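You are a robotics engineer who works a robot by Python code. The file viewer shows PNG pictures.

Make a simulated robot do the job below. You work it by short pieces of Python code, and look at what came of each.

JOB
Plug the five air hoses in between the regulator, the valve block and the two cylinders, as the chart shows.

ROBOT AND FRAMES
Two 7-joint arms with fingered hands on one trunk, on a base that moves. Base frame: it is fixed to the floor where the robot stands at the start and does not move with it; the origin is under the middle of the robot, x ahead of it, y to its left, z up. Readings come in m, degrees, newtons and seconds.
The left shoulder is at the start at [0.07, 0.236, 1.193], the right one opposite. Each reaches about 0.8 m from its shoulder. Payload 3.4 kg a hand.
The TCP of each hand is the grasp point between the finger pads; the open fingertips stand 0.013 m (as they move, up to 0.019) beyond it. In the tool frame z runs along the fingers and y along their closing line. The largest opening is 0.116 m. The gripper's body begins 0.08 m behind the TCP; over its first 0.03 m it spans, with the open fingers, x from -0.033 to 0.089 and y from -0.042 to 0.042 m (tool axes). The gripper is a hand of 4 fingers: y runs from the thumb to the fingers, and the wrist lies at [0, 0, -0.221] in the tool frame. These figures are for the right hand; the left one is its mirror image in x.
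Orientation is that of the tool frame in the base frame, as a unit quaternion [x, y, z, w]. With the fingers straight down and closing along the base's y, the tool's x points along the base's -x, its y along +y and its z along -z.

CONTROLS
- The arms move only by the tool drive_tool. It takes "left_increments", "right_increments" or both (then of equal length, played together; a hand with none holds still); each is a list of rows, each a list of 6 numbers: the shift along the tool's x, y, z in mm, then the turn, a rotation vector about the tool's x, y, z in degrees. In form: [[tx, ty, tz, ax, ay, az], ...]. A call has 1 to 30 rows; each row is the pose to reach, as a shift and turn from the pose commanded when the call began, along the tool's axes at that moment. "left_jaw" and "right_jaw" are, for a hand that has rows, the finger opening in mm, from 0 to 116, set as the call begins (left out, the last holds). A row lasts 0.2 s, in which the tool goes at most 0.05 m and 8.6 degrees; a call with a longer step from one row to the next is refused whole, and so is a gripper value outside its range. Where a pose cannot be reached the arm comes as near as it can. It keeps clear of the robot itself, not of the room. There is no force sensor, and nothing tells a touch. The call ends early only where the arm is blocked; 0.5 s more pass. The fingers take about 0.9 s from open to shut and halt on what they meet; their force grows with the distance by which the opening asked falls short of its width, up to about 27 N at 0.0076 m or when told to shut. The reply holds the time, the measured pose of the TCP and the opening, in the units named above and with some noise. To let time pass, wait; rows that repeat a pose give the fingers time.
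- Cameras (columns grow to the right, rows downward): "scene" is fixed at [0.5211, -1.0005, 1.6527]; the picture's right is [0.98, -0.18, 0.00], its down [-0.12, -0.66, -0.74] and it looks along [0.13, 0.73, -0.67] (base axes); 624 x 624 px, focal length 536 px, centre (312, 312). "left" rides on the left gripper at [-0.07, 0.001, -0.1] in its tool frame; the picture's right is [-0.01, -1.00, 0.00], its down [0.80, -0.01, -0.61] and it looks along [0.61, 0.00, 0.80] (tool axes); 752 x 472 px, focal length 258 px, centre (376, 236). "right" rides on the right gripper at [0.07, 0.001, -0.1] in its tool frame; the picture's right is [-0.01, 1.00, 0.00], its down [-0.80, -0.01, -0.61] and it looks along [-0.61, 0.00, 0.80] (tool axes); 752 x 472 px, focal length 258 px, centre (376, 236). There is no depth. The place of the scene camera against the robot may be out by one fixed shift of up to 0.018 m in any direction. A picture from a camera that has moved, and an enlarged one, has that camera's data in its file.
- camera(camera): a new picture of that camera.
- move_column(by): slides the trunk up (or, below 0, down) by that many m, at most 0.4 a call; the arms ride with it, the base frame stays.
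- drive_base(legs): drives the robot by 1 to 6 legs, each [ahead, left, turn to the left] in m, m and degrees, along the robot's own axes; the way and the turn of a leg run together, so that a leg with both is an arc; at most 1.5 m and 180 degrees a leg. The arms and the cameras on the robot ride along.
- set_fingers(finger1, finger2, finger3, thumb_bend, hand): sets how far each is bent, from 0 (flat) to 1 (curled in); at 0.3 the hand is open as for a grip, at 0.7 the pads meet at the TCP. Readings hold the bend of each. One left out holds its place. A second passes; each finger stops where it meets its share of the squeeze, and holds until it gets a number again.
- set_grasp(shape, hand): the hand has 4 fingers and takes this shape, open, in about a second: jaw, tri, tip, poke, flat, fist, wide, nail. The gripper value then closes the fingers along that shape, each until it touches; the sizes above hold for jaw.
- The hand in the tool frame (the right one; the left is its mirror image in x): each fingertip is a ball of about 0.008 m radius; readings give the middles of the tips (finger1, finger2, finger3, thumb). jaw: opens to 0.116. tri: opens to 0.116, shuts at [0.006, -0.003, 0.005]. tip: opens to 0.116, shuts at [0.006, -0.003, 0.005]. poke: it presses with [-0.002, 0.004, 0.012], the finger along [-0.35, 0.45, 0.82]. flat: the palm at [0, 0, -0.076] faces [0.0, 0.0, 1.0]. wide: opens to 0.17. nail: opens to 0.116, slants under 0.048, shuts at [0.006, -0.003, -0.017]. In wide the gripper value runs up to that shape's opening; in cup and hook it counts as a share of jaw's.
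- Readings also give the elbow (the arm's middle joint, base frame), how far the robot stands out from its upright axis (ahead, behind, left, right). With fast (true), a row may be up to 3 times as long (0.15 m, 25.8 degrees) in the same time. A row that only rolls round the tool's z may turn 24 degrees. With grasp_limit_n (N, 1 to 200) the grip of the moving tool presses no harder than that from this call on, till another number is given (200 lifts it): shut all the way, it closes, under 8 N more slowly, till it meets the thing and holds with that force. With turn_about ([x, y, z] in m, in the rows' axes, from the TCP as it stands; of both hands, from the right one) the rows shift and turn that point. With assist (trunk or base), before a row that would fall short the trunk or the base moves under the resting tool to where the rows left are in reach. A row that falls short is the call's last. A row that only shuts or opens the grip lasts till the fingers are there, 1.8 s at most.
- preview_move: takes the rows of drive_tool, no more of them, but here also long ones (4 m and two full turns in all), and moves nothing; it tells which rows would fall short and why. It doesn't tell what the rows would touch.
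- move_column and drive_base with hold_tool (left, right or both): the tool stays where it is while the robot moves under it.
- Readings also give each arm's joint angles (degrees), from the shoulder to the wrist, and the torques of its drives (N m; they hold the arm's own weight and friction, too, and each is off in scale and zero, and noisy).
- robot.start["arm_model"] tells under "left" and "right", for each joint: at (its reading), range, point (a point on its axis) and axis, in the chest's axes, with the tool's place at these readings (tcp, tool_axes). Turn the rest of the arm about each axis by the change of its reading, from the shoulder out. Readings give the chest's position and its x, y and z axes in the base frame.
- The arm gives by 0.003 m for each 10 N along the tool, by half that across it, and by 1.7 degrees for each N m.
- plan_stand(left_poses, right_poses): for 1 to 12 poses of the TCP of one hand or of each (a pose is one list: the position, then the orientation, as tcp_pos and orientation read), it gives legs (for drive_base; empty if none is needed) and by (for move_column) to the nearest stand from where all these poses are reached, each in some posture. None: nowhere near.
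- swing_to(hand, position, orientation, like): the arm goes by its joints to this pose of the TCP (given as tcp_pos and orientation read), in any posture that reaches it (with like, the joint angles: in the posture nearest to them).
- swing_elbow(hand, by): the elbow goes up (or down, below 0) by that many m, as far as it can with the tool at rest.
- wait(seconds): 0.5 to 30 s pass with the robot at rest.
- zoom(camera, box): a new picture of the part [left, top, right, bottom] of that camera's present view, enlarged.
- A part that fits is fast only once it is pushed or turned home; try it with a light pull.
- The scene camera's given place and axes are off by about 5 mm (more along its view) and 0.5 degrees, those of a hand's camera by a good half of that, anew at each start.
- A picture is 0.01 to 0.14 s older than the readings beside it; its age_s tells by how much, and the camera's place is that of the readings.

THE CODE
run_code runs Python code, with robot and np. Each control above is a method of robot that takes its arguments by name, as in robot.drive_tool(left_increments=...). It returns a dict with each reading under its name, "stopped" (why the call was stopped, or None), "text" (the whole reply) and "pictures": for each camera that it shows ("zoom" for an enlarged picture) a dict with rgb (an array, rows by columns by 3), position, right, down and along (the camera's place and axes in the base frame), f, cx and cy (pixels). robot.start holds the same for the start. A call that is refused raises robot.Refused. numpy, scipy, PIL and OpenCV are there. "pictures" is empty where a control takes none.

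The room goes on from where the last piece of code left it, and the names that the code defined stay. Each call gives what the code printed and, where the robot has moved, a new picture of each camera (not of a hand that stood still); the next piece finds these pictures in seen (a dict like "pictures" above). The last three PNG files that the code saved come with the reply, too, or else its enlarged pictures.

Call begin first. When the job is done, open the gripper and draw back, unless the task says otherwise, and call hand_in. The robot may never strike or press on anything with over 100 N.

Request:
begin()

```text
The code runs in /workdir/runs/start0.
time_s: 0.0
left_tcp_pos: [0.5031, 0.0621, 1.1498]
left_orientation: [0.0, 1.0, 0.0, -0.001]
left_width: 0.1157
left_shape: jaw
left_bend: [0.3, 0.3, 0.3, 0.3]
left_fingertips: [[-0.0194, 0.0657, 0.0045], [0.0189, 0.0658, 0.0052], [0.019, -0.0669, 0.0051], [-0.0189, -0.0657, 0.0039]]
left_joint angles: [108.0, 18.0, -83.1, 73.4, -76.7, 106.5, -31.6]
left_joint torques: [12.84, 1.15, 4.46, -1.05, 0.06, 0.06, 0.14]
left_elbow: [0.3241, 0.2947, 1.2768]
right_tcp_pos: [0.3685, -0.3014, 1.1746]
right_orientation: [0.001, 1.0, 0.0, 0.0]
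right_width: 0.116
right_shape: jaw
right_bend: [0.3, 0.3, 0.3, 0.3]
right_fingertips: [[0.0181, 0.0654, 0.0055], [-0.0187, 0.065, 0.0047], [-0.0183, -0.0661, 0.0049], [0.0188, -0.0661, 0.005]]
right_joint angles: [-0.7, 127.9, 23.1, 113.9, -47.1, 91.3, 122.8]
right_joint torques: [5.61, 7.51, 3.93, -2.55, 0.01, 0.02, -0.04]
right_elbow: [0.0995, -0.4465, 1.3718]
trunk travel left (down, up): [-0.7, 0.24]
robot x, y, heading: [0.002, 0.002, -0.2]
stands out: [0.599, 0.263, 0.361, 0.524]
chest position: [0.0026, -0.0009, 1.1926]
chest axes: [[1.0, 0.0, -0.0025], [0.0, 1.0, 0.0009], [0.0025, -0.0009, 1.0]]
at 0 s; pictures: scene, right, left
```

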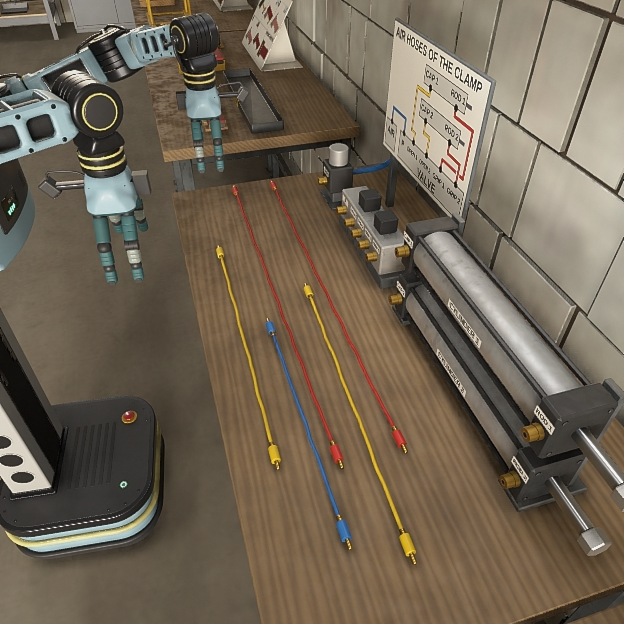

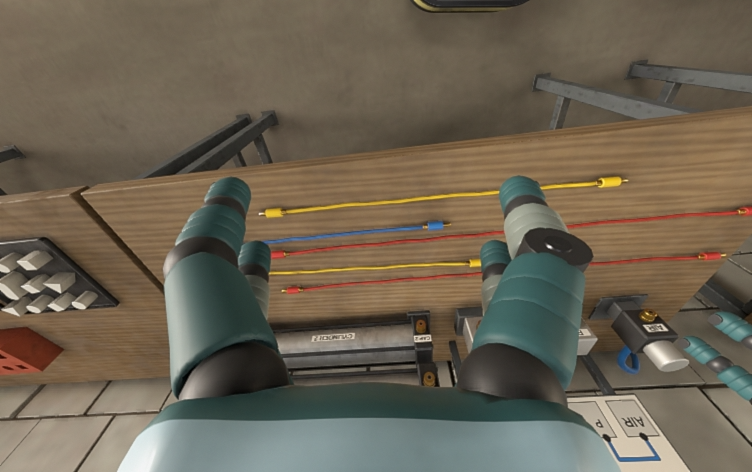

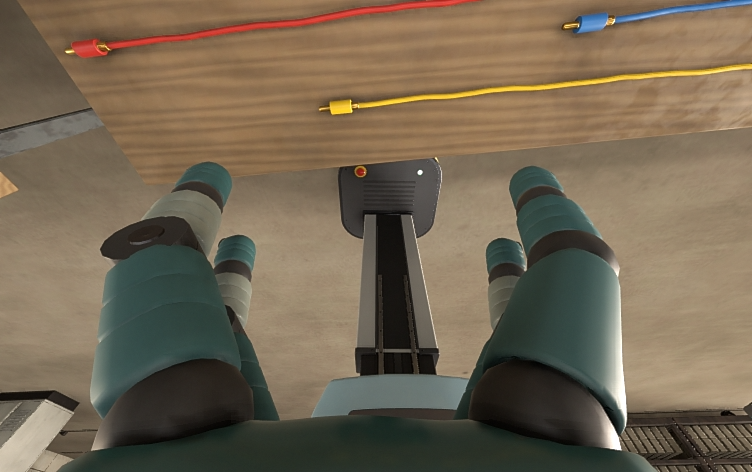

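```python
from PIL import Image
import json
def save(p,name):
    Image.fromarray(p['rgb']).save(name)
print(robot.start.keys())
print(robot.start['arm_model'])
for k,p in robot.start['pictures'].items():
    print(k,{a:b for a,b in p.items() if a!='rgb'})
r=robot.zoom(camera='scene',box=[370,10,510,230]); save(r['pictures']['zoom'],'z1.png')
print({a:b for a,b in r['pictures']['zoom'].items() if a!='rgb'}, r['pictures']['zoom']['rgb'].shape)
r=robot.zoom(camera='scene',box=[300,130,450,330]); save(r['pictures']['zoom'],'z2.png')
r=robot.zoom(camera='scene',box=[440,340,624,560]); save(r['pictures']['zoom'],'z3.png')
```

```text
dict_keys(['stopped', 'text', 'time_s', 'left_tcp_pos', 'left_orientation', 'left_width', 'left_shape', 'left_bend', 'left_fingertips', 'left_joint angles', 'left_joint torques', 'left_elbow', 'right_tcp_pos', 'right_orientation', 'right_width', 'right_shape', 'right_bend', 'right_fingertips', 'right_joint angles', 'right_joint torques', 'right_elbow', 'trunk travel left (down, up)', 'robot x, y, heading', 'stands out', 'chest position', 'chest axes', 'pictures', 'arm_model'])
{'left': {'at': [108.03, 18.05, -83.12, 73.42, -76.66, 106.48, -31.64], 'range': [[-66.0, 170.0], [-23.0, 147.0], [-147.0, 147.0], [2.0, 144.0], [-164.0, 164.0], [-115.0, 115.0], [-172.0, 172.0]], 'point': [[0.067, 0.1703, 0.0001], [0.067, 0.2372, 0.0], [0.1411, 0.2626, 0.0244], [0.3214, 0.2949, 0.0871], [0.3929, 0.2319, 0.1214], [0.4965, 0.0635, 0.1805], [0.4967, 0.0634, 0.1255]], 'axis': [[0.0, -1.0, 0.0009], [-0.3119, 0.0009, 0.9501], [-0.9034, -0.3101, -0.2963], [0.3449, -0.1148, -0.9316], [-0.502, 0.816, -0.2864], [0.8513, 0.5247, 0.0029], [-0.004, 0.001, 1.0]], 'slides': [False, False, False, False, False, False, False], 'tcp': [0.4974, 0.0633, -0.0409], 'tool_axes':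 [[-1.0, -0.0001, -0.004], [-0.0001, 1.0, -0.001], [0.004, -0.001, -1.0]]}, 'right': {'at': [-0.74, 127.86, 23.12, 113.89, -47.07, 91.28, 122.79], 'range': [[-66.0, 170.0], [-23.0, 147.0], [-147.0, 147.0], [2.0, 144.0], [-164.0, 164.0], [-115.0, 115.0], [-172.0, 172.0]], 'point': [[0.067, -0.1681, 0.0004], [0.067, -0.235, 0.0005], [0.0675, -0.2998, 0.0509], [0.0952, -0.4439, 0.1771], [0.1878, -0.4093, 0.1992], [0.3614, -0.2979, 0.2045], [0.3617, -0.2979, 0.1495]], 'axis': [[0.0, -1.0, 0.0009], [-0.9999, 0.0, 0.0104], [0.0064, -0.789, 0.6144], [-0.385, 0.5651, 0.7297], [0.8413, 0.54, 0.0256], [-0.5401, 0.8416, -0.0033], [0.0045, -0.001, -1.0]], 'slides': [False, False, False, False, False, False, False], 'tcp': [0.3624, -0.2981, -0.0169], 'tool_axes': [[-1.0, 0.0017, -0.0045], [0.0017, 1.0, -0.001], [0.0045, -0.001, -1.0]]}}
scene {'position': array([ 0.5211, -1.0005,  1.6527]), 'right': array([ 0.9834, -0.1814,  0.    ]), 'down': array([-0.1223, -0.6631, -0.7384]), 'along': array([ 0.134 ,  0.7262, -0.6743]), 'f': 536.3, 'cx': 312.0, 'cy': 312.0, 'age_s': 0.112}
right {'position': array([ 0.2999, -0.2995,  1.2741]), 'right': array([1.120e-02, 9.999e-01, 3.000e-04]), 'down': array([ 0.7952, -0.0091,  0.6063]), 'along': array([ 0.6062, -0.0066, -0.7953]), 'f': 258.3, 'cx': 376.0, 'cy': 236.0, 'age_s': 0.048}
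left {'position': array([0.5735, 0.0617, 1.2492]), 'right': array([ 0.0095, -1.    ,  0.    ]), 'down': array([-0.7946, -0.0076,  0.6071]), 'along': array([-0.6071, -0.0058, -0.7947]), 'f': 258.3, 'cx': 376.0, 'cy': 236.0, 'age_s': 0.044}
{'position': array([ 0.5211, -1.0005,  1.6527]), 'right': array([ 0.9834, -0.1814,  0.    ]), 'down': array([-0.1223, -0.6631, -0.7384]), 'along': array([ 0.134 ,  0.7262, -0.6743]), 'f': 1521.1, 'cx': -51.1, 'cy': 856.6, 'age_s': 0.112} (624, 624, 3)
at 0 s; pictures: z1.png, z2.png, z3.png
```

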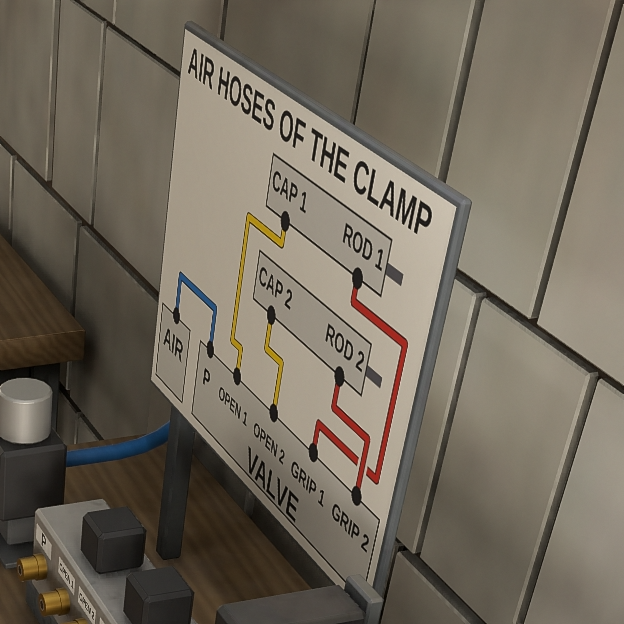

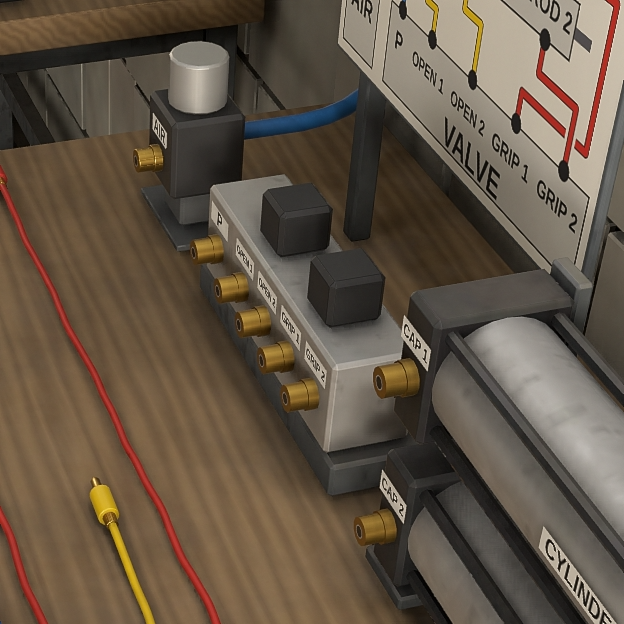

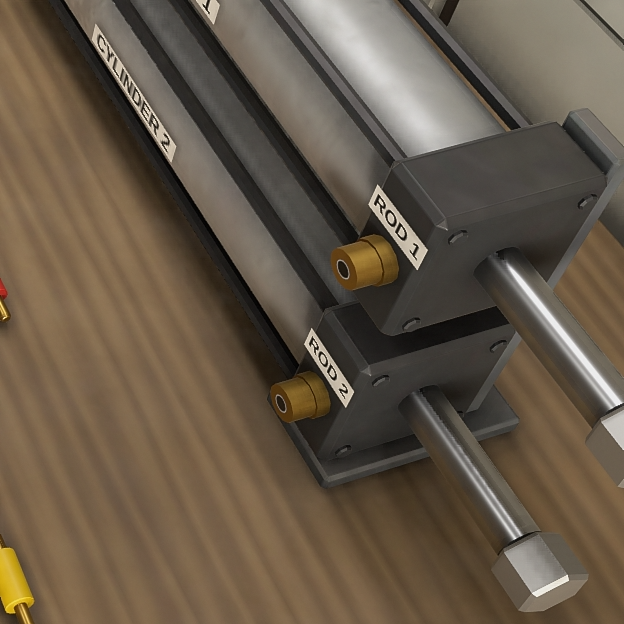

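```python
r=robot.zoom(camera='scene',box=[400,110,490,200]); save(r['pictures']['zoom'],'z1.png')
r=robot.zoom(camera='scene',box=[260,410,430,580]); save(r['pictures']['zoom'],'z2.png')
r=robot.zoom(camera='scene',box=[190,170,360,340]); save(r['pictures']['zoom'],'z3.png')
```

```text
at 0 s; pictures: z1.png, z2.png, z3.png
```

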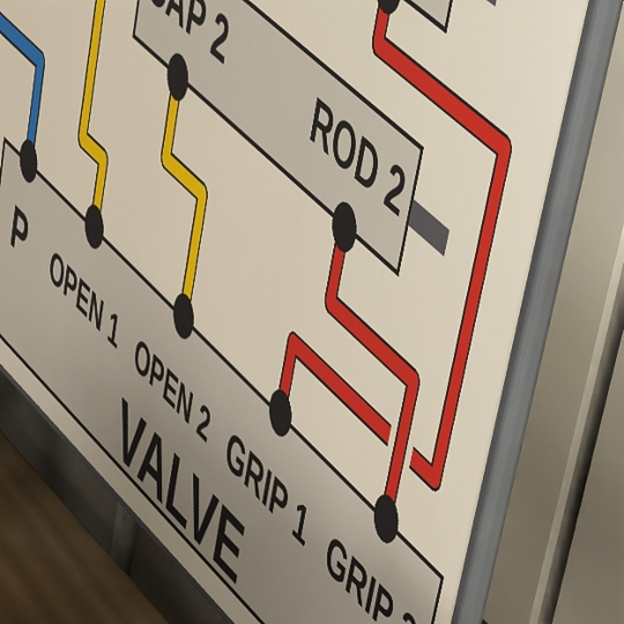

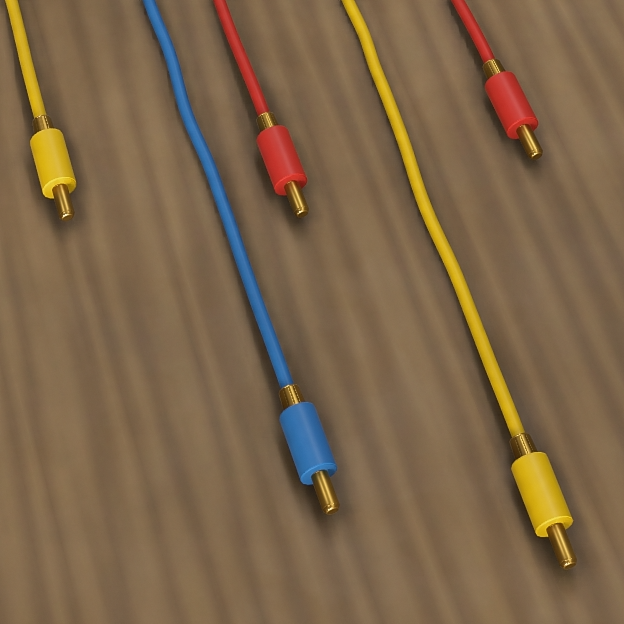

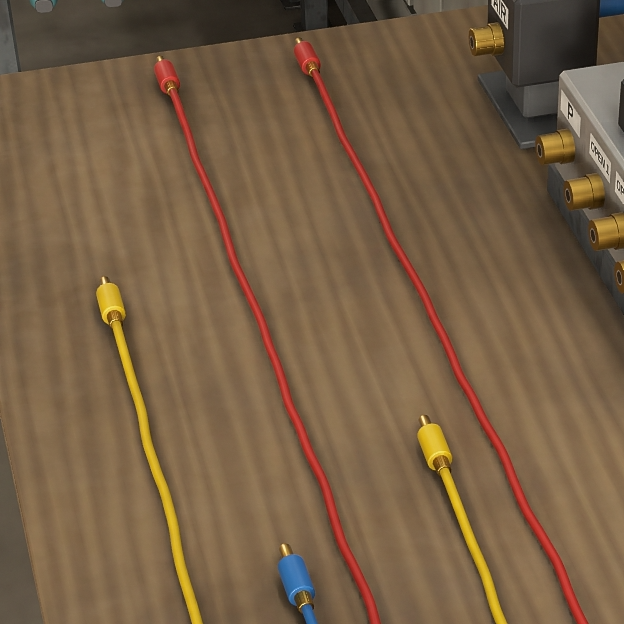

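```python
r=robot.zoom(camera='left',box=[300,70,400,140]); save(r['pictures']['zoom'],'z1.png')
r=robot.zoom(camera='left',box=[540,0,640,60]); save(r['pictures']['zoom'],'z2.png')
r=robot.zoom(camera='right',box=[380,160,752,400]); save(r['pictures']['zoom'],'z3.png')
```

```text
at 0 s; pictures: z1.png, z2.png, z3.png
```

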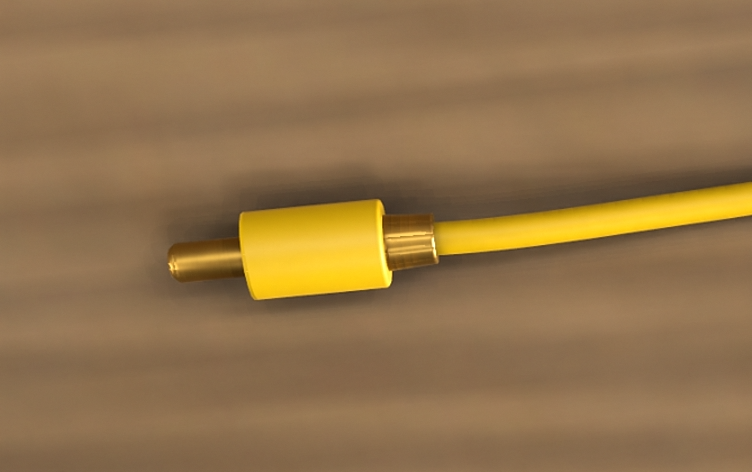

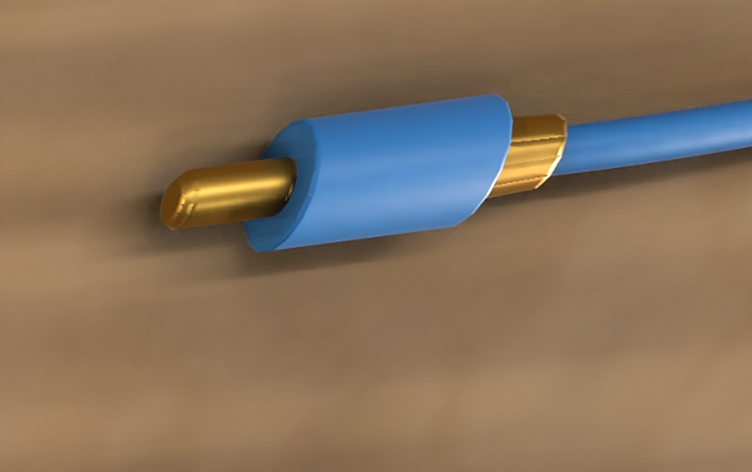

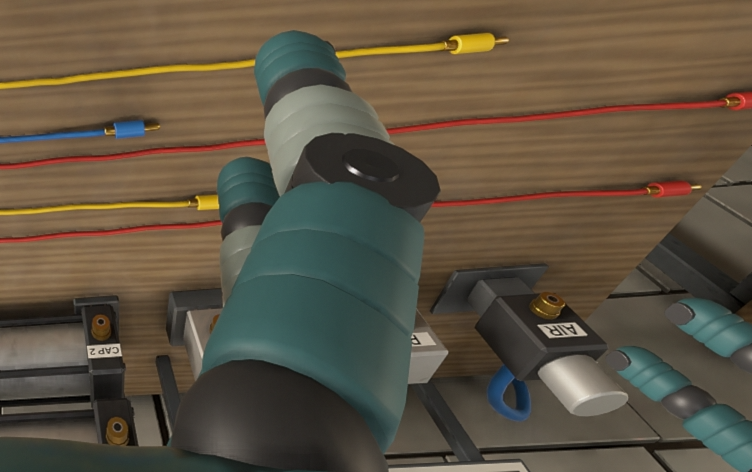

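```python
from scipy.spatial.transform import Rotation as Rot
import cv2
np.set_printoptions(precision=4,suppress=True,linewidth=150)
def ray(p,u,v):
    d=np.array(p['along'])+np.array(p['right'])*(u-p['cx'])/p['f']+np.array(p['down'])*(v-p['cy'])/p['f']
    return np.array(p['position']),d/np.linalg.norm(d)
def proj(p,X):
    d=np.array(X)-p['position']; z=d@p['along']
    return np.array([p['cx']+p['f']*(d@p['right'])/z,p['cy']+p['f']*(d@p['down'])/z])
def tri(obs):
    A=np.zeros((3,3));b=np.zeros(3);R=[]
    for p,u,v in obs:
        o,d=ray(p,u,v);M=np.eye(3)-np.outer(d,d);A+=M;b+=M@o;R.append((o,M))
    X=np.linalg.solve(A,b)
    return X,[round(float(np.linalg.norm(M@(X-o))*1000),1) for o,M in R]
def onz(p,u,v,z):
    o,d=ray(p,u,v);return o+d*(z-o[2])/d[2]
P0=robot.start['pictures'];S,Rr,L=P0['scene'],P0['right'],P0['left']
print(tri([(S,219.5,252),(L,341,107),(Rr,610,182)]))
print(tri([(L,341,107),(Rr,610,182)]))
print(tri([(S,270.5,327),(L,592,23),(Rr,436,225)]))
print(tri([(L,592,23),(Rr,436,225)]))
print(tri([(S,235.5,190),(L,88,49)]))
print(tri([(S,274,186),(Rr,711,256)]))
print(tri([(S,274,455),(Rr,273,213)]))
print(tri([(S,399,440),(Rr,293,290)]))
print('AIR',tri([(S,320,180.5),(Rr,650,313)]))
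print('CAP2',tri([(S,391,300),(Rr,422,326)]))
print('CAP1',tri([(S,397,252),(Rr,430,379)]))
```

```text
(array([0.4974, 0.1063, 0.8634]), [5.7, 2.9, 5.0])
(array([0.5005, 0.1075, 0.8599]), [2.5, 2.5])
(array([ 0.5862, -0.1857,  0.8664]), [3.7, 3.9, 1.6])
(array([ 0.5893, -0.1868,  0.8626]), [1.2, 1.2])
(array([0.5575, 0.4151, 0.8585]), [2.6, 2.6])
(array([0.6659, 0.3924, 0.873 ]), [0.2, 0.2])
(array([ 0.5513, -0.4932,  0.8686]), [2.0, 2.0])
(array([ 0.7669, -0.5011,  0.8661]), [1.6, 1.6])
AIR (array([0.7823, 0.2945, 0.9294]), [2.1, 2.1])
CAP2 (array([ 0.8378, -0.1983,  0.9169]), [2.3, 2.3])
CAP1 (array([ 0.8365, -0.1987,  1.0385]), [0.5, 0.5])
at 0 s; pictures: none, as the robot has not moved
```

```python
import time,datetime
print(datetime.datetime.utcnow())
for n,(u,v) in dict(YA_l=(219.5,252),YA_r=(274,455),B_l=(270.5,327),B_r=(344,532),R1_l=(235.5,190),R1_r=(336,454),YB_l=(308,290),YB_r=(407.5,545),R2_l=(274,186),R2_r=(399,440)).items():
    print(n,onz(S,u,v,0.869))
for sh in ['tri','tip','nail']:
    r=robot.set_grasp(shape=sh,hand='right'); print(sh,r['right_fingertips'],r['right_width'],r['right_bend'])
    r=robot.drive_tool(right_increments=[[0,0,0,0,0,0]]*3,right_jaw=20); print(sh,r['right_fingertips'],r['right_width'],r['right_bend'],r['right_tcp_pos'])
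    a=robot.zoom(camera='scene',box=[50,180,170,300])['pictures']['zoom']['rgb']
    b=r['pictures']['right']['rgb']
    Image.fromarray(np.hstack([cv2.resize(a,(472,472)),b])).save(sh+'.png')
print(r['text'])
```

```text
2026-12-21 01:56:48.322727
YA_l [0.4921 0.1011 0.869 ]
YA_r [ 0.5496 -0.4947  0.869 ]
B_l [ 0.5825 -0.1866  0.869 ]
B_r [ 0.6354 -0.6449  0.869 ]
R1_l [0.5544 0.3971 0.869 ]
R1_r [ 0.6523 -0.5117  0.869 ]
YB_l [ 0.6813 -0.082   0.869 ]
YB_r [ 0.7227 -0.6809  0.869 ]
R2_l [0.6667 0.3998 0.869 ]
R2_r [ 0.7647 -0.5043  0.869 ]
tri [[0.0181, 0.0654, 0.0055], [-0.0187, 0.065, 0.0047], [-0.0183, -0.0661, 0.0049], [0.0188, -0.0661, 0.005]] 0.116 [0.3, 0.3, 0.3, 0.3]
tri [[0.0192, 0.0177, 0.005], [-0.0183, 0.0172, 0.0049], [-0.0197, -0.018, 0.0056], [0.0187, -0.0179, 0.0053]] 0.0186 [0.63, 0.63, 0.63, 0.64] [0.3676, -0.299, 1.1742]
Traceback (most recent call last):
  File "code5", line 10, in <module>
    b=r['pictures']['right']['rgb']
      ~~~~~~~~~~~~~^^^^^^^^^
KeyError: 'right'
at 4 s; pictures: scene, right, 013_zoom.png
```

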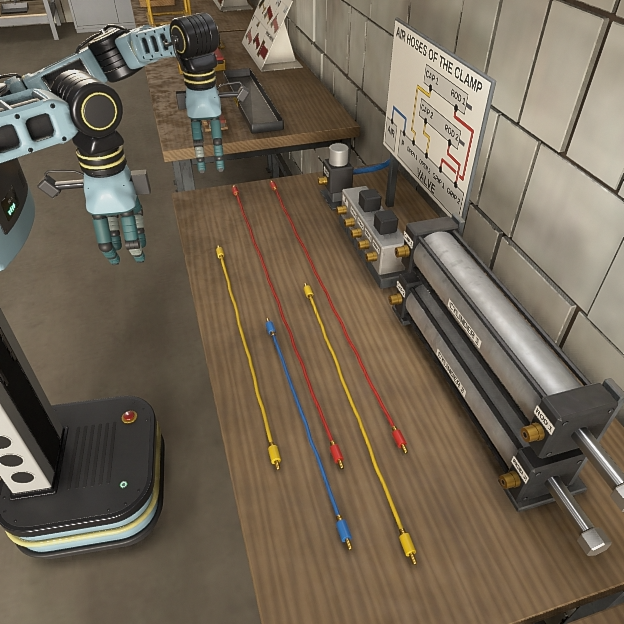

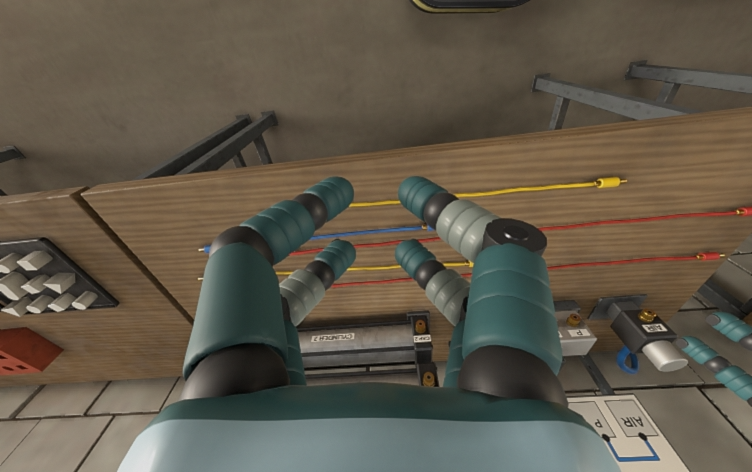

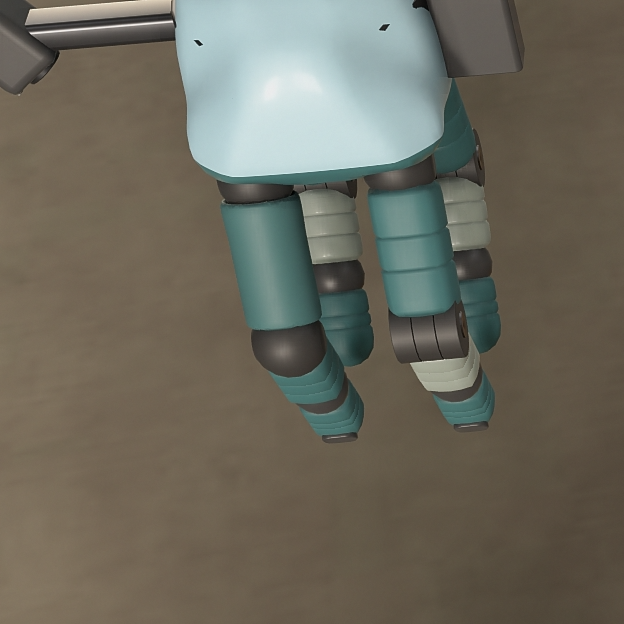

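```python
def cam(c): return robot.camera(camera=c)['pictures'][c]
def zm(c,box): return robot.zoom(camera=c,box=[int(round(b)) for b in box])['pictures']['zoom']
for sh in ['tri','tip','nail']:
    r=robot.set_grasp(shape=sh,hand='right'); print(sh,r['right_fingertips'],r['right_width'],r['right_bend'])
    for w in [40,18,0]:
        r=robot.drive_tool(right_increments=[[0,0,0,0,0,0]]*3,right_jaw=w); print(sh,w,r['right_fingertips'],r['right_width'],r['right_bend'],r['right_tcp_pos'])
        if w==18:
            a=zm('scene',[30,130,190,290])['rgb']
            b=cam('right')['rgb']
            Image.fromarray(np.hstack([cv2.resize(a,(472,472)),b])).save(sh+'.png')
print(r['text'])
```

```text
tri [[0.0198, 0.0662, 0.0056], [-0.0194, 0.0664, 0.0051], [-0.019, -0.0657, 0.0053], [0.0192, -0.0655, 0.006]] 0.1149 [0.3, 0.3, 0.3, 0.3]
tri 40 [[0.0183, 0.0268, 0.005], [-0.0193, 0.0272, 0.0054], [-0.0187, -0.0269, 0.0051], [0.0192, -0.0274, 0.0047]] 0.039 [0.57, 0.57, 0.57, 0.56] [0.3675, -0.2989, 1.1743]
tri 18 [[0.0188, 0.0167, 0.0043], [-0.0185, 0.0169, 0.0044], [-0.019, -0.0173, 0.0041], [0.0195, -0.0174, 0.0039]] 0.0195 [0.64, 0.64, 0.64, 0.63] [0.3675, -0.2989, 1.1743]
tri 0 [[0.0193, 0.0072, 0.004], [-0.0194, 0.004, 0.0032], [-0.0186, -0.0042, 0.0035], [0.0192, -0.0017, 0.0024]] 0.0 [0.71, 0.72, 0.72, 0.7] [0.3675, -0.2989, 1.1743]
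tip [[0.0189, 0.0597, 0.0066], [-0.0186, 0.0595, 0.0069], [-0.019, -0.0591, 0.0074], [0.0188, -0.0608, 0.0065]] 0.1148 [0.35, 0.35, 0.35, 0.3]
tip 40 [[0.0186, 0.0263, 0.0047], [-0.0193, 0.0264, 0.0053], [-0.0189, -0.027, 0.0046], [0.0189, -0.0281, 0.0043]] 0.0389 [0.57, 0.57, 0.57, 0.56] [0.3675, -0.2989, 1.1743]
tip 18 [[0.0184, 0.0172, 0.004], [-0.0189, 0.0168, 0.0051], [-0.0195, -0.0169, 0.005], [0.0188, -0.017, 0.005]] 0.0172 [0.64, 0.64, 0.64, 0.64] [0.3675, -0.2989, 1.1743]
tip 0 [[0.0186, 0.0056, 0.004], [-0.0196, 0.0053, 0.0045], [-0.0196, -0.0055, 0.0037], [0.0181, -0.0036, 0.0049]] 0.0001 [0.71, 0.72, 0.72, 0.7] [0.3675, -0.2989, 1.1743]
nail [[0.0193, 0.0572, 0.0072], [-0.019, 0.0602, 0.0063], [-0.0197, -0.0589, 0.0078], [0.0193, -0.0636, 0.0047]] 0.1143 [0.36, 0.35, 0.35, 0.31]
nail 40 [[0.0187, 0.0255, -0.0155], [-0.0191, 0.027, -0.0161], [-0.0193, -0.0273, -0.0154], [0.0187, -0.0253, -0.016]] 0.039 [0.61, 0.61, 0.61, 0.48] [0.3675, -0.2989, 1.1743]
nail 18 [[0.0191, 0.0172, -0.0179], [-0.0195, 0.0164, -0.0168], [-0.019, -0.0162, -0.0176], [0.0193, -0.0163, -0.0172]] 0.017 [0.7, 0.7, 0.7, 0.48] [0.3675, -0.2989, 1.1743]
nail 0 [[0.0191, 0.0051, -0.0192], [-0.0191, 0.005, -0.0189], [-0.0192, -0.0052, -0.0184], [0.019, -0.0047, -0.0197]] 0.0001 [0.77, 0.77, 0.77, 0.56] [0.3675, -0.2989, 1.1743]
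time_s: 21.9
left_tcp_pos: [0.5033, 0.0623, 1.15]
left_orientation: [0.0, 1.0, 0.001, -0.001]
left_width: 0.1157
left_shape: jaw
left_bend: [0.3, 0.3, 0.3, 0.3]
left_fingertips: [[-0.0194, 0.0657, 0.0045], [0.0189, 0.0658, 0.0052], [0.019, -0.0669, 0.0051], [-0.0189, -0.0657, 0.0039]]
left_joint angles: [108.1, 18.0, -83.1, 73.3, -76.6, 106.6, -31.7]
left_joint torques: [12.41, 0.82, 4.55, -0.74, 0.06, 0.07, 0.17]
left_elbow: [0.325, 0.2916, 1.2801]
right_tcp_pos: [0.3675, -0.2989, 1.1743]
right_orientation: [0.001, 1.0, 0.001, -0.001]
right_width: 0.0001
right_shape: nail
right_bend: [0.77, 0.77, 0.77, 0.56]
right_fingertips: [[0.0191, 0.0051, -0.0192], [-0.0191, 0.005, -0.0189], [-0.0192, -0.0052, -0.0184], [0.019, -0.0047, -0.0197]]
right_joint angles: [-0.6, 127.9, 23.2, 114.0, -46.9, 91.4, 122.9]
right_joint torques: [5.63, 7.22, 4.08, -2.43, 0.05, 0.02, -0.01]
right_elbow: [0.0994, -0.4446, 1.3678]
right joints allow a turn about the tool's z of: [60.0, -310.0]
trunk travel left (down, up): [-0.7, 0.24]
robot x, y, heading: [0.002, 0.002, -0.2]
stands out: [0.599, 0.263, 0.361, 0.524]
chest position: [0.0026, -0.0009, 1.1926]
chest axes: [[1.0, 0.0, -0.0025], [0.0, 1.0, 0.0009], [0.0025, -0.0009, 1.0]]
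at 22 s; pictures: scene, right, tri.png, tip.png, nail.png
```

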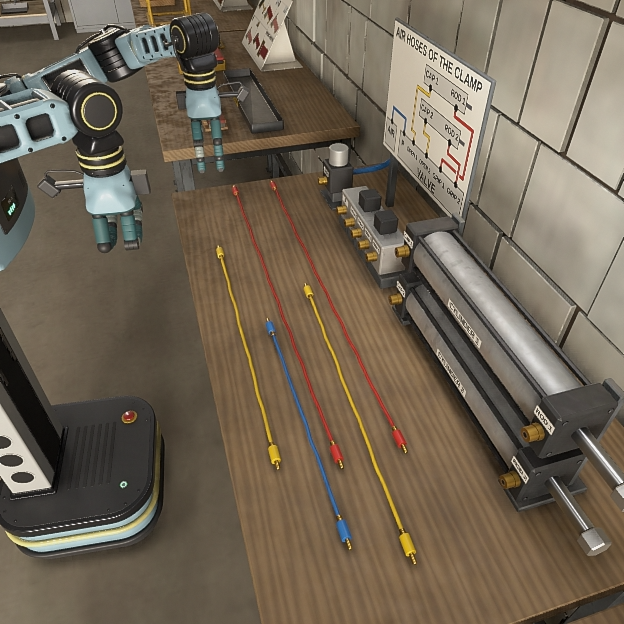

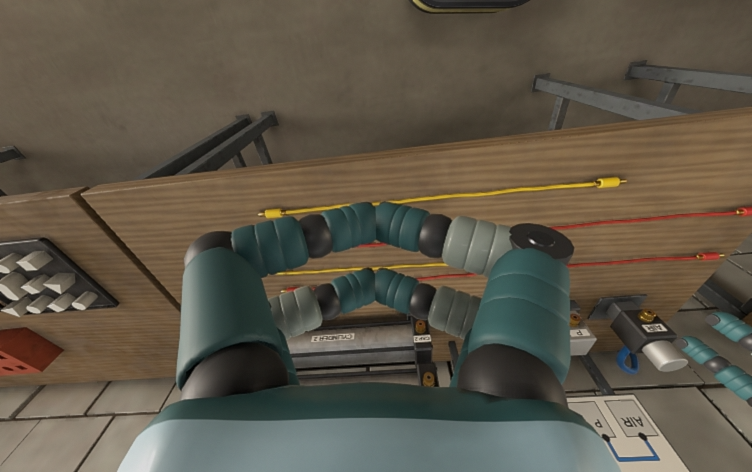

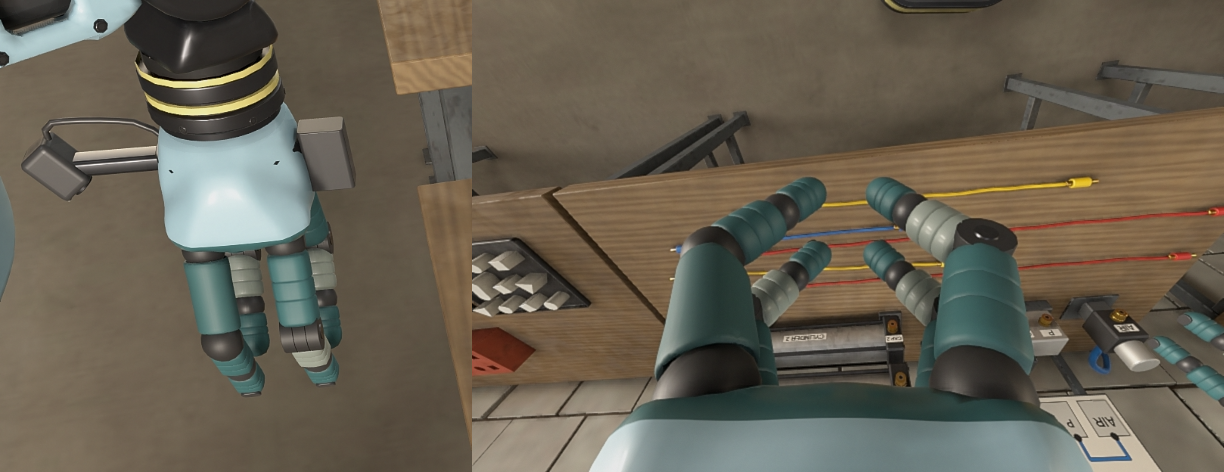

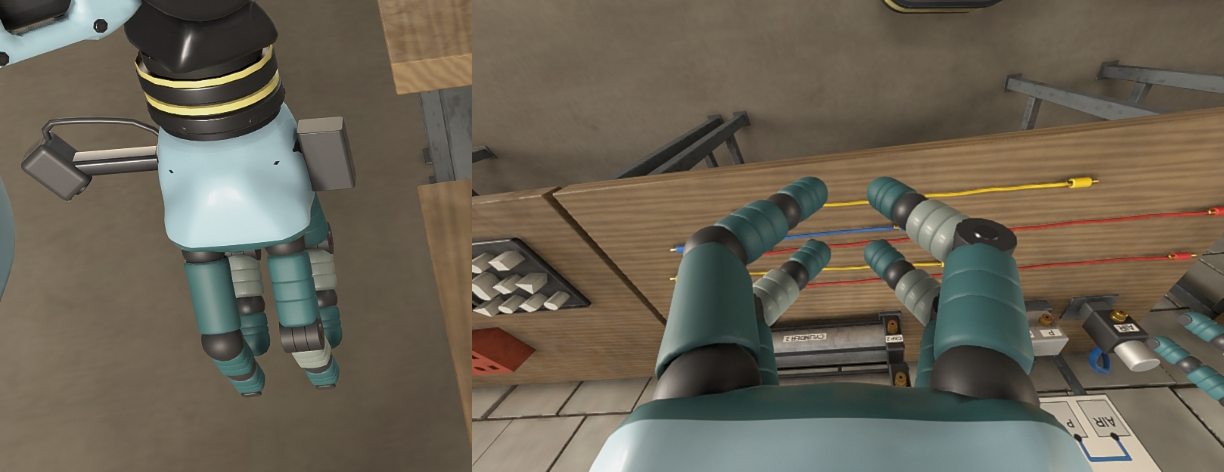

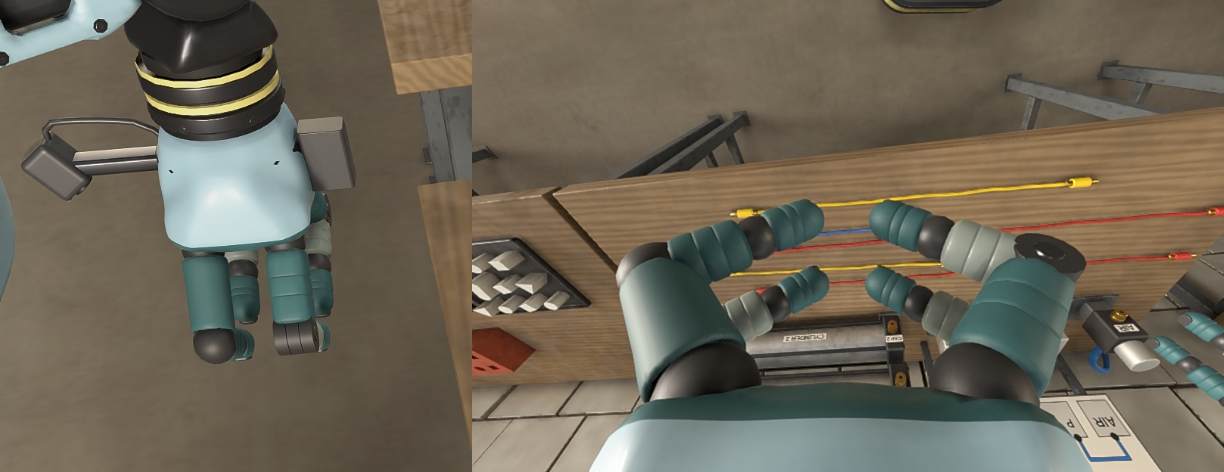

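```python
r=robot.set_grasp(shape='jaw',hand='right')
for i in range(4):
    rr=robot.camera(camera='right'); p=rr['pictures']['right']
    print(p['position'],p['along'],p['right'],rr.get('right_tcp_pos'),rr.get('right_orientation'))
    r=robot.wait(seconds=0.5); print(r['right_tcp_pos'],r['right_orientation'],r['left_tcp_pos'],r['robot x, y, heading'])
print(rr.keys())
print('edge',onz(S,173,193,.858),onz(S,262,624,.858),onz(S,500,624,.858),onz(S,624,585,.858))
print('edge R',onz(Rr,83,189,.858),onz(Rr,752,108,.858))
print('legs',onz(Rr,270,118,0),onz(Rr,243,121,0),onz(Rr,540,82,0),onz(Rr,637,70,0))
print('base',onz(Rr,420,10,.15),onz(Rr,520,5,.15), onz(L,340,165,.2),onz(L,440,160,.2),onz(L,345,235,.2),onz(L,435,235,.2))
a=zm('right',[100,40,400,230]);save(a,'z1.png')
a=zm('right',[480,20,752,190]);save(a,'z2.png')
```

```text
[ 0.2985 -0.298   1.2747] [ 0.6068 -0.007  -0.7949] [0.0122 0.9999 0.0004] None None
[0.3675, -0.2989, 1.1743] [0.001, 1.0, 0.001, -0.001] [0.5033, 0.0624, 1.15] [0.002, 0.002, -0.2]
[ 0.2985 -0.298   1.2747] [ 0.6067 -0.0071 -0.7949] [0.0123 0.9999 0.0004] None None
[0.3675, -0.2989, 1.1743] [0.001, 1.0, 0.001, -0.001] [0.5033, 0.0624, 1.15] [0.002, 0.002, -0.2]
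[ 0.2985 -0.2979  1.2747] [ 0.6068 -0.0071 -0.7949] [0.0122 0.9999 0.0003] None None
[0.3675, -0.2989, 1.1743] [0.001, 1.0, 0.001, -0.001] [0.5033, 0.0624, 1.15] [0.002, 0.002, -0.2]
[ 0.2985 -0.298   1.2747] [ 0.6067 -0.0071 -0.7949] [0.0122 0.9999 0.0004] None None
[0.3675, -0.2989, 1.1743] [0.001, 1.0, 0.001, -0.001] [0.5032, 0.0623, 1.15] [0.002, 0.002, -0.2]
dict_keys(['stopped', 'text', 'taken', 'pictures'])
edge [0.3752 0.4323 0.858 ] [ 0.5003 -0.7432  0.858 ] [ 0.8145 -0.8012  0.858 ] [ 1.0083 -0.7863  0.858 ]
edge R [ 0.506  -0.8227  0.858 ] [0.3867 0.2526 0.858 ]
legs [ 0.5831 -0.7899  0.    ] [ 0.5946 -0.9183  0.    ] [0.4533 0.3986 0.    ] [0.4144 0.7863 0.    ]
base [ 0.2256 -0.1539  0.15  ] [0.2169 0.1703 0.15  ] [0.148  0.2097 0.2   ] [ 0.1736 -0.2092  0.2   ] [-0.2231  0.2121  0.2   ] [-0.2188 -0.2466  0.2   ]
at 25 s; pictures: scene, right, z1.png, z2.png
```

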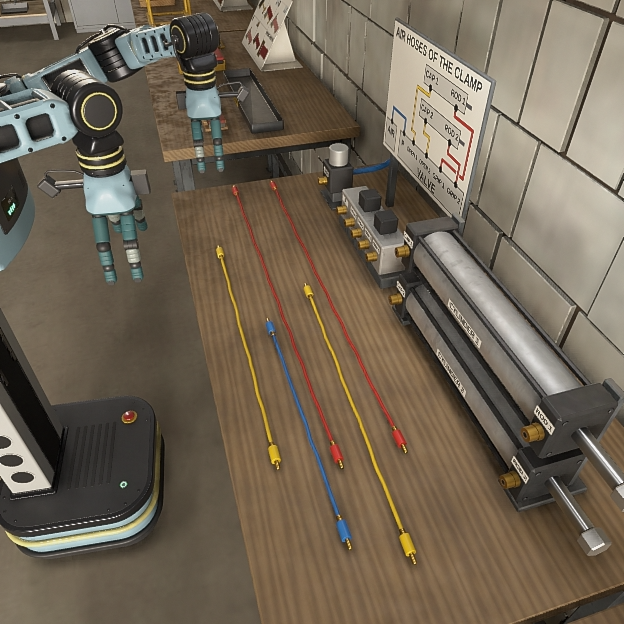

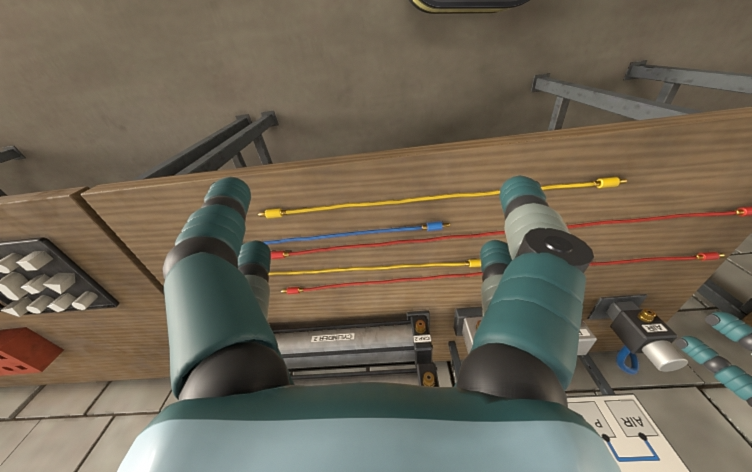

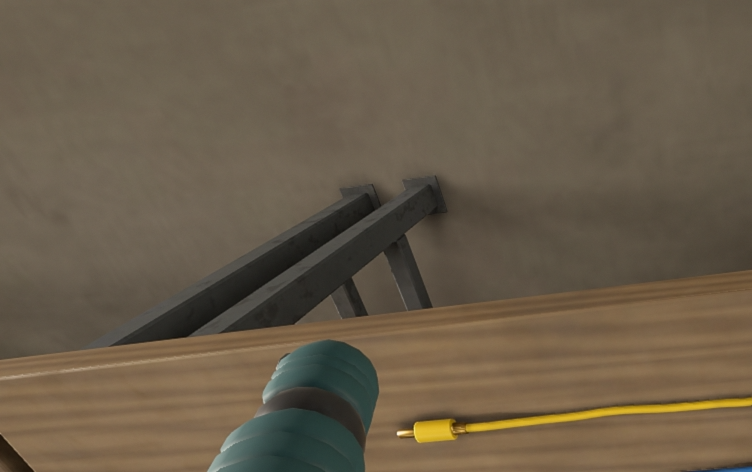

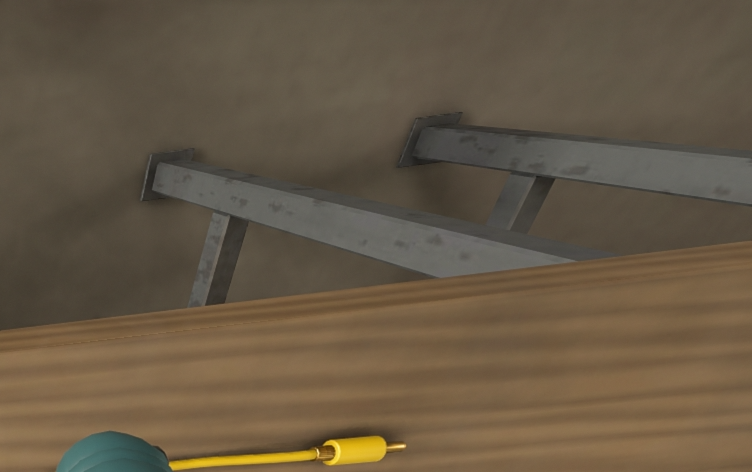

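```python
TH=np.radians(6.2)
RT=Rot.from_euler('z',TH).as_matrix()
def T2B(p): return RT@np.array(p,float)
def B2T(p): return RT.T@np.array(p,float)
ST={}
def upd(r):
    for k,v in r.items():
        if k not in('pictures',): ST[k]=v
    if r.get('stopped'): print('STOPPED:',r['stopped'])
    return r
def pose(h):
    return np.array(ST[h+'_tcp_pos']),Rot.from_quat(ST[h+'_orientation']).as_matrix()
def ori(h,yaw=0,pitch=0,roll=0):
    # plug frame: yaw (bench frame, 0 = toward ports), pitch>0 = fingers point ahead (pin up), roll>0 = wrist leans to the right (-v)
    R0=np.diag([-1.,1,-1]) if h=='right' else np.diag([1.,-1,-1])
    return RT@Rot.from_euler('z',yaw,degrees=True).as_matrix()@Rot.from_euler('y',-pitch,degrees=True).as_matrix()@Rot.from_euler('x',roll,degrees=True).as_matrix()@R0
def ypr(h,R=None):
    if R is None: R=pose(h)[1]
    R0=np.diag([-1.,1,-1]) if h=='right' else np.diag([1.,-1,-1])
    e=Rot.from_matrix(RT.T@R@R0.T).as_euler('ZYX',degrees=True); return np.array([e[0],-e[1],e[2]])
def path(p0,R0,wps,step=0.03,ang=6):
    out=[];p,R=p0,R0
    for (p1,R1) in wps:
        rv=Rot.from_matrix(R.T@R1).as_rotvec()
        n=max(1,int(np.ceil(max(np.linalg.norm(p1-p)/step,np.degrees(np.linalg.norm(rv))/ang))))
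        for i in range(1,n+1):
            out.append((p+(p1-p)*i/n,R@Rot.from_rotvec(rv*i/n).as_matrix()))
        p,R=p1,R1
    return out
def rows_of(p0,R0,pts):
    return [[float(x) for x in list(R0.T@(p-p0)*1000)+list(np.degrees(Rot.from_matrix(R0.T@R).as_rotvec()))] for p,R in pts]
def show(h):
    p,R=pose(h)
    print(h,'uvz',B2T(p),'ypr',ypr(h).round(1),'w',ST[h+'_width'],'q',ST[h+'_joint angles'],'elb',B2T(ST[h+'_elbow']).round(3))
def go(h,wps,step=0.03,ang=6,jaw=None,quiet=False,**kw):
    # wps: list of (uvz, (yaw,pitch,roll))
    p0,R0=pose(h)
    W=[(T2B(p),ori(h,*o)) for p,o in wps]
    pts=path(p0,R0,W,step,ang)
    while pts:
        n=min(30,len(pts))
        while Rot.from_matrix(R0.T@pts[n-1][1]).magnitude()>np.radians(120): n-=1
        ch,pts=pts[:n],pts[n:]
        a={h+'_increments':rows_of(p0,R0,ch)}
        if jaw is not None: a[h+'_jaw']=jaw; jaw=None
        r=upd(robot.drive_tool(**a,**kw))
        pm,Rm=pose(h)
        e=np.linalg.norm(pm-ch[-1][0]);ea=np.degrees(Rot.from_matrix(Rm.T@ch[-1][1]).magnitude())
        if r.get('stopped') or e>0.008 or ea>2.5:
            print('OFF',round(e,4),round(ea,1)); print(r['text'][:600]); show(h); return False
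        p0,R0=ch[-1]
    if not quiet: show(h)
    return True
def prev(h,wps):
    p0,R0=pose(h)
    pts=[(T2B(p),ori(h,*o)) for p,o in wps]
    r=robot.preview_move(**{h+'_increments':rows_of(p0,R0,pts)}); print(r['text'])
def base():
    x,y,t=ST['robot x, y, heading']; b=B2T([x,y,0]); return np.array([b[0],b[1],t-np.degrees(TH)])
def drive_to(u,v,hd=0,**kw):
    x,y,t=ST['robot x, y, heading']; d=T2B([u,v,0])-np.array([x,y,0]); d=Rot.from_euler('z',-t,degrees=True).apply(d)
    dt=hd+np.degrees(TH)-t
    legs=[]
    if abs(dt)>0.7:
        legs.append([0,0,float(dt)]); d=Rot.from_euler('z',-dt,degrees=True).apply(d)
    legs.append([float(d[0]),float(d[1]),0])
    r=upd(robot.drive_base(legs=legs,**kw)); print('base',base().round(3)); return r
upd(robot.wait(seconds=0.5)); show('left');show('right')
print(go('left',[((0.48,0.10,1.17),(-120,0,0)),((0.44,0.2,1.18),(-60,0,0)),((0.42,0.25,1.18),(0,0,0))]))
```

```text
left uvz [0.5071 0.0077 1.15  ] ypr [173.8   0.1  -0.1] w 0.1157 q [108.1, 18.0, -83.1, 73.3, -76.6, 106.6, -31.7] elb [0.354 0.256 1.279]
right uvz [ 0.3331 -0.3368  1.1743] ypr [-6.3 -0.1  0.1] w 0.1158 q [-0.6, 127.9, 23.2, 114.0, -46.9, 91.4, 122.9] elb [ 0.051 -0.453  1.368]
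left uvz [0.4175 0.2511 1.1787] ypr [ 0.2  0.1 -0. ] w 0.1157 q [131.5, 66.8, -99.5, 109.2, -64.5, 111.2, 142.3] elb [0.225 0.456 1.28 ]
True
at 34 s; pictures: scene, left
```

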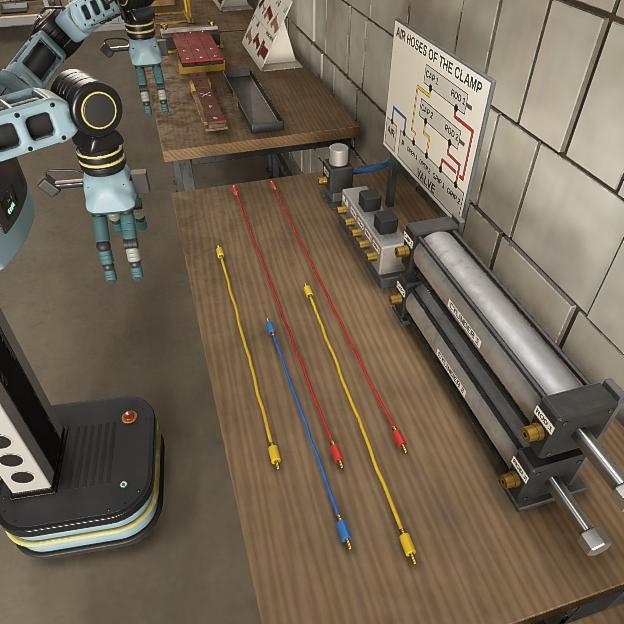

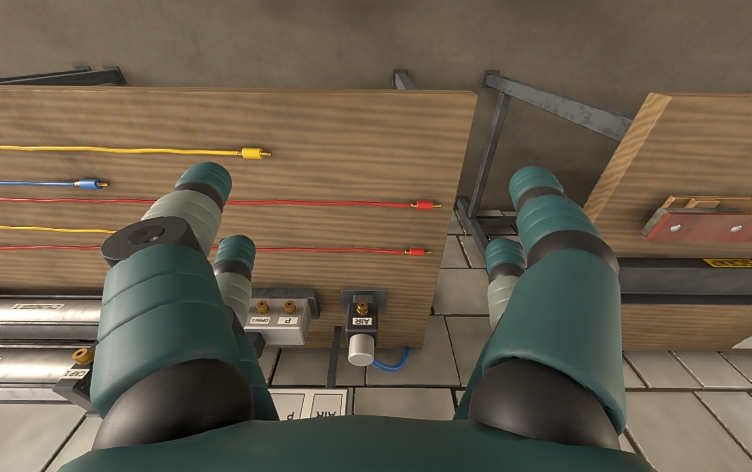

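```python
upd(robot.move_column(by=0.08))
r=drive_to(0.2,-0.15)
print(r['text'])
show('left');show('right')
```

```text
base [ 0.197 -0.154  0.4  ]
time_s: 38.3
left_tcp_pos: [0.564, 0.2043, 1.2594]
left_orientation: [0.994, 0.111, 0.002, 0.0]
left_width: 0.1157
left_shape: jaw
left_bend: [0.3, 0.3, 0.3, 0.3]
left_fingertips: [[-0.0194, 0.0657, 0.0045], [0.0189, 0.0658, 0.0052], [0.019, -0.0669, 0.0051], [-0.0189, -0.0657, 0.0039]]
left_joint angles: [132.7, 66.7, -100.7, 109.1, -64.1, 111.0, 142.0]
left_joint torques: [6.92, -4.51, 4.2, -1.81, 0.07, -0.01, 0.12]
left_elbow: [0.3298, 0.3612, 1.3593]
right_tcp_pos: [0.6101, -0.3872, 1.2543]
right_orientation: [-0.056, 0.998, 0.0, 0.0]
right_width: 0.1158
right_shape: jaw
right_bend: [0.3, 0.3, 0.3, 0.3]
right_fingertips: [[0.0191, 0.0654, 0.0051], [-0.0188, 0.066, 0.0043], [-0.0193, -0.0665, 0.0047], [0.0187, -0.0661, 0.0046]]
right_joint angles: [-0.7, 127.9, 23.2, 113.9, -46.9, 91.4, 122.9]
right_joint torques: [5.14, 7.8, 4.04, -2.55, 0.05, -0.06, -0.08]
right_elbow: [0.3594, -0.5647, 1.4505]
trunk travel left (down, up): [-0.779, 0.161]
robot x, y, heading: [0.2123, -0.1316, 6.6]
stands out: [0.437, 0.263, 0.544, 0.522]
chest position: [0.2134, -0.1325, 1.2722]
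chest axes: [[0.9936, 0.1131, -0.0009], [-0.1131, 0.9936, -0.0005], [0.0009, 0.0006, 1.0]]
left uvz [0.5828 0.1422 1.2594] ypr [ 6.5  0.2 -0. ] w 0.1157 q [132.7, 66.7, -100.7, 109.1, -64.1, 111.0, 142.0] elb [0.367 0.323 1.359]
right uvz [ 0.5647 -0.4508  1.2543] ypr [ 0.2 -0.   0. ] w 0.1158 q [-0.7, 127.9, 23.2, 113.9, -46.9, 91.4, 122.9] elb [ 0.296 -0.6    1.45 ]
at 38 s; pictures: scene, right, left
```

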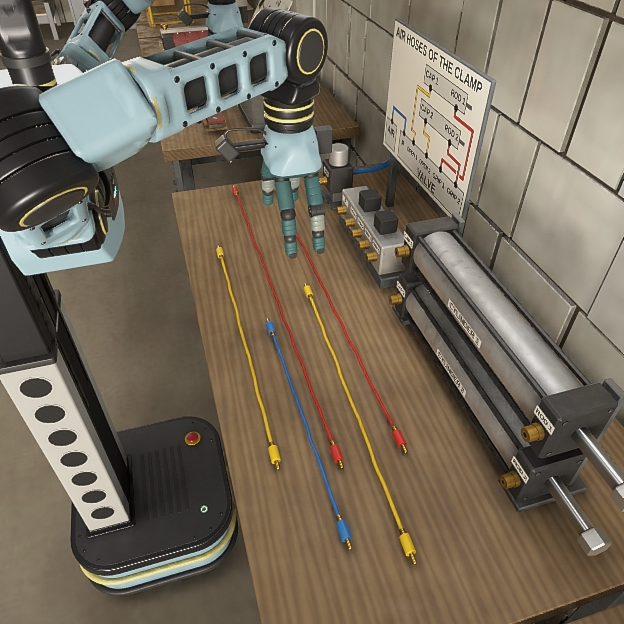

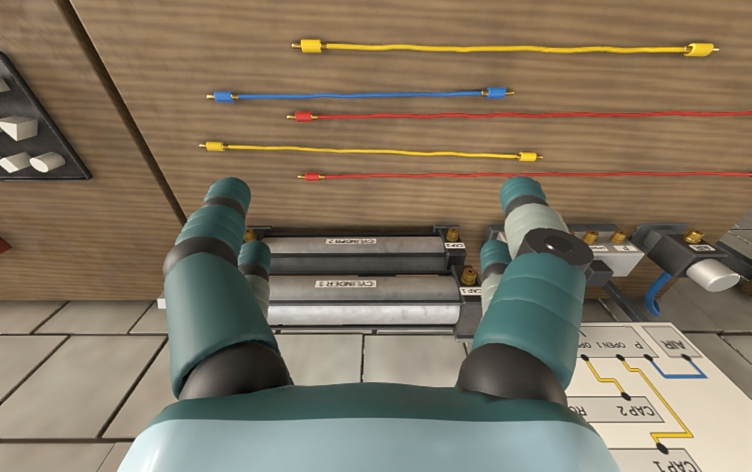

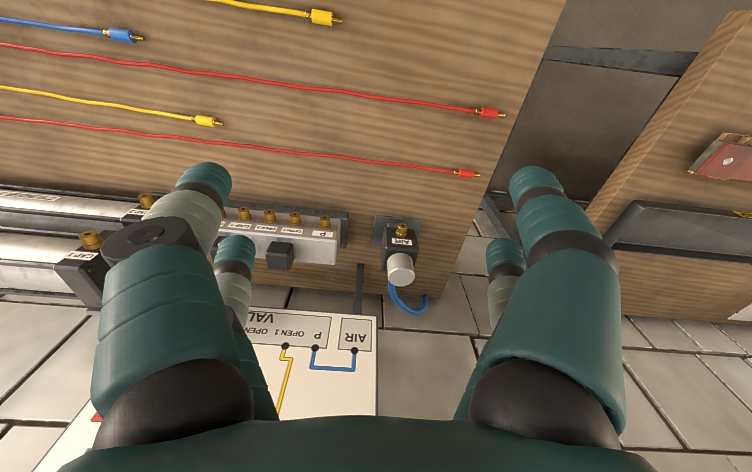

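```python
go('left',[((0.66,0.0,1.10),(0,20,0)),((0.70,0.0,0.98),(0,30,0))])
p=cam('left')
a=zm('left',[226,160,526,350]);save(a,'z1.png')
print(a['f'],a['cx'],a['cy'])
a=zm('left',[316,200,436,275]);save(a,'z2.png')
```

```text
left uvz [ 0.7003 -0.0006  0.9812] ypr [ 0.1 29.8 -0.1] w 0.1157 q [91.7, 47.6, -109.8, 118.4, -129.1, 66.2, 172.7] elb [0.469 0.27  1.262]
641.7 376.0 188.8
at 42 s; pictures: scene, left, z1.png, z2.png
```

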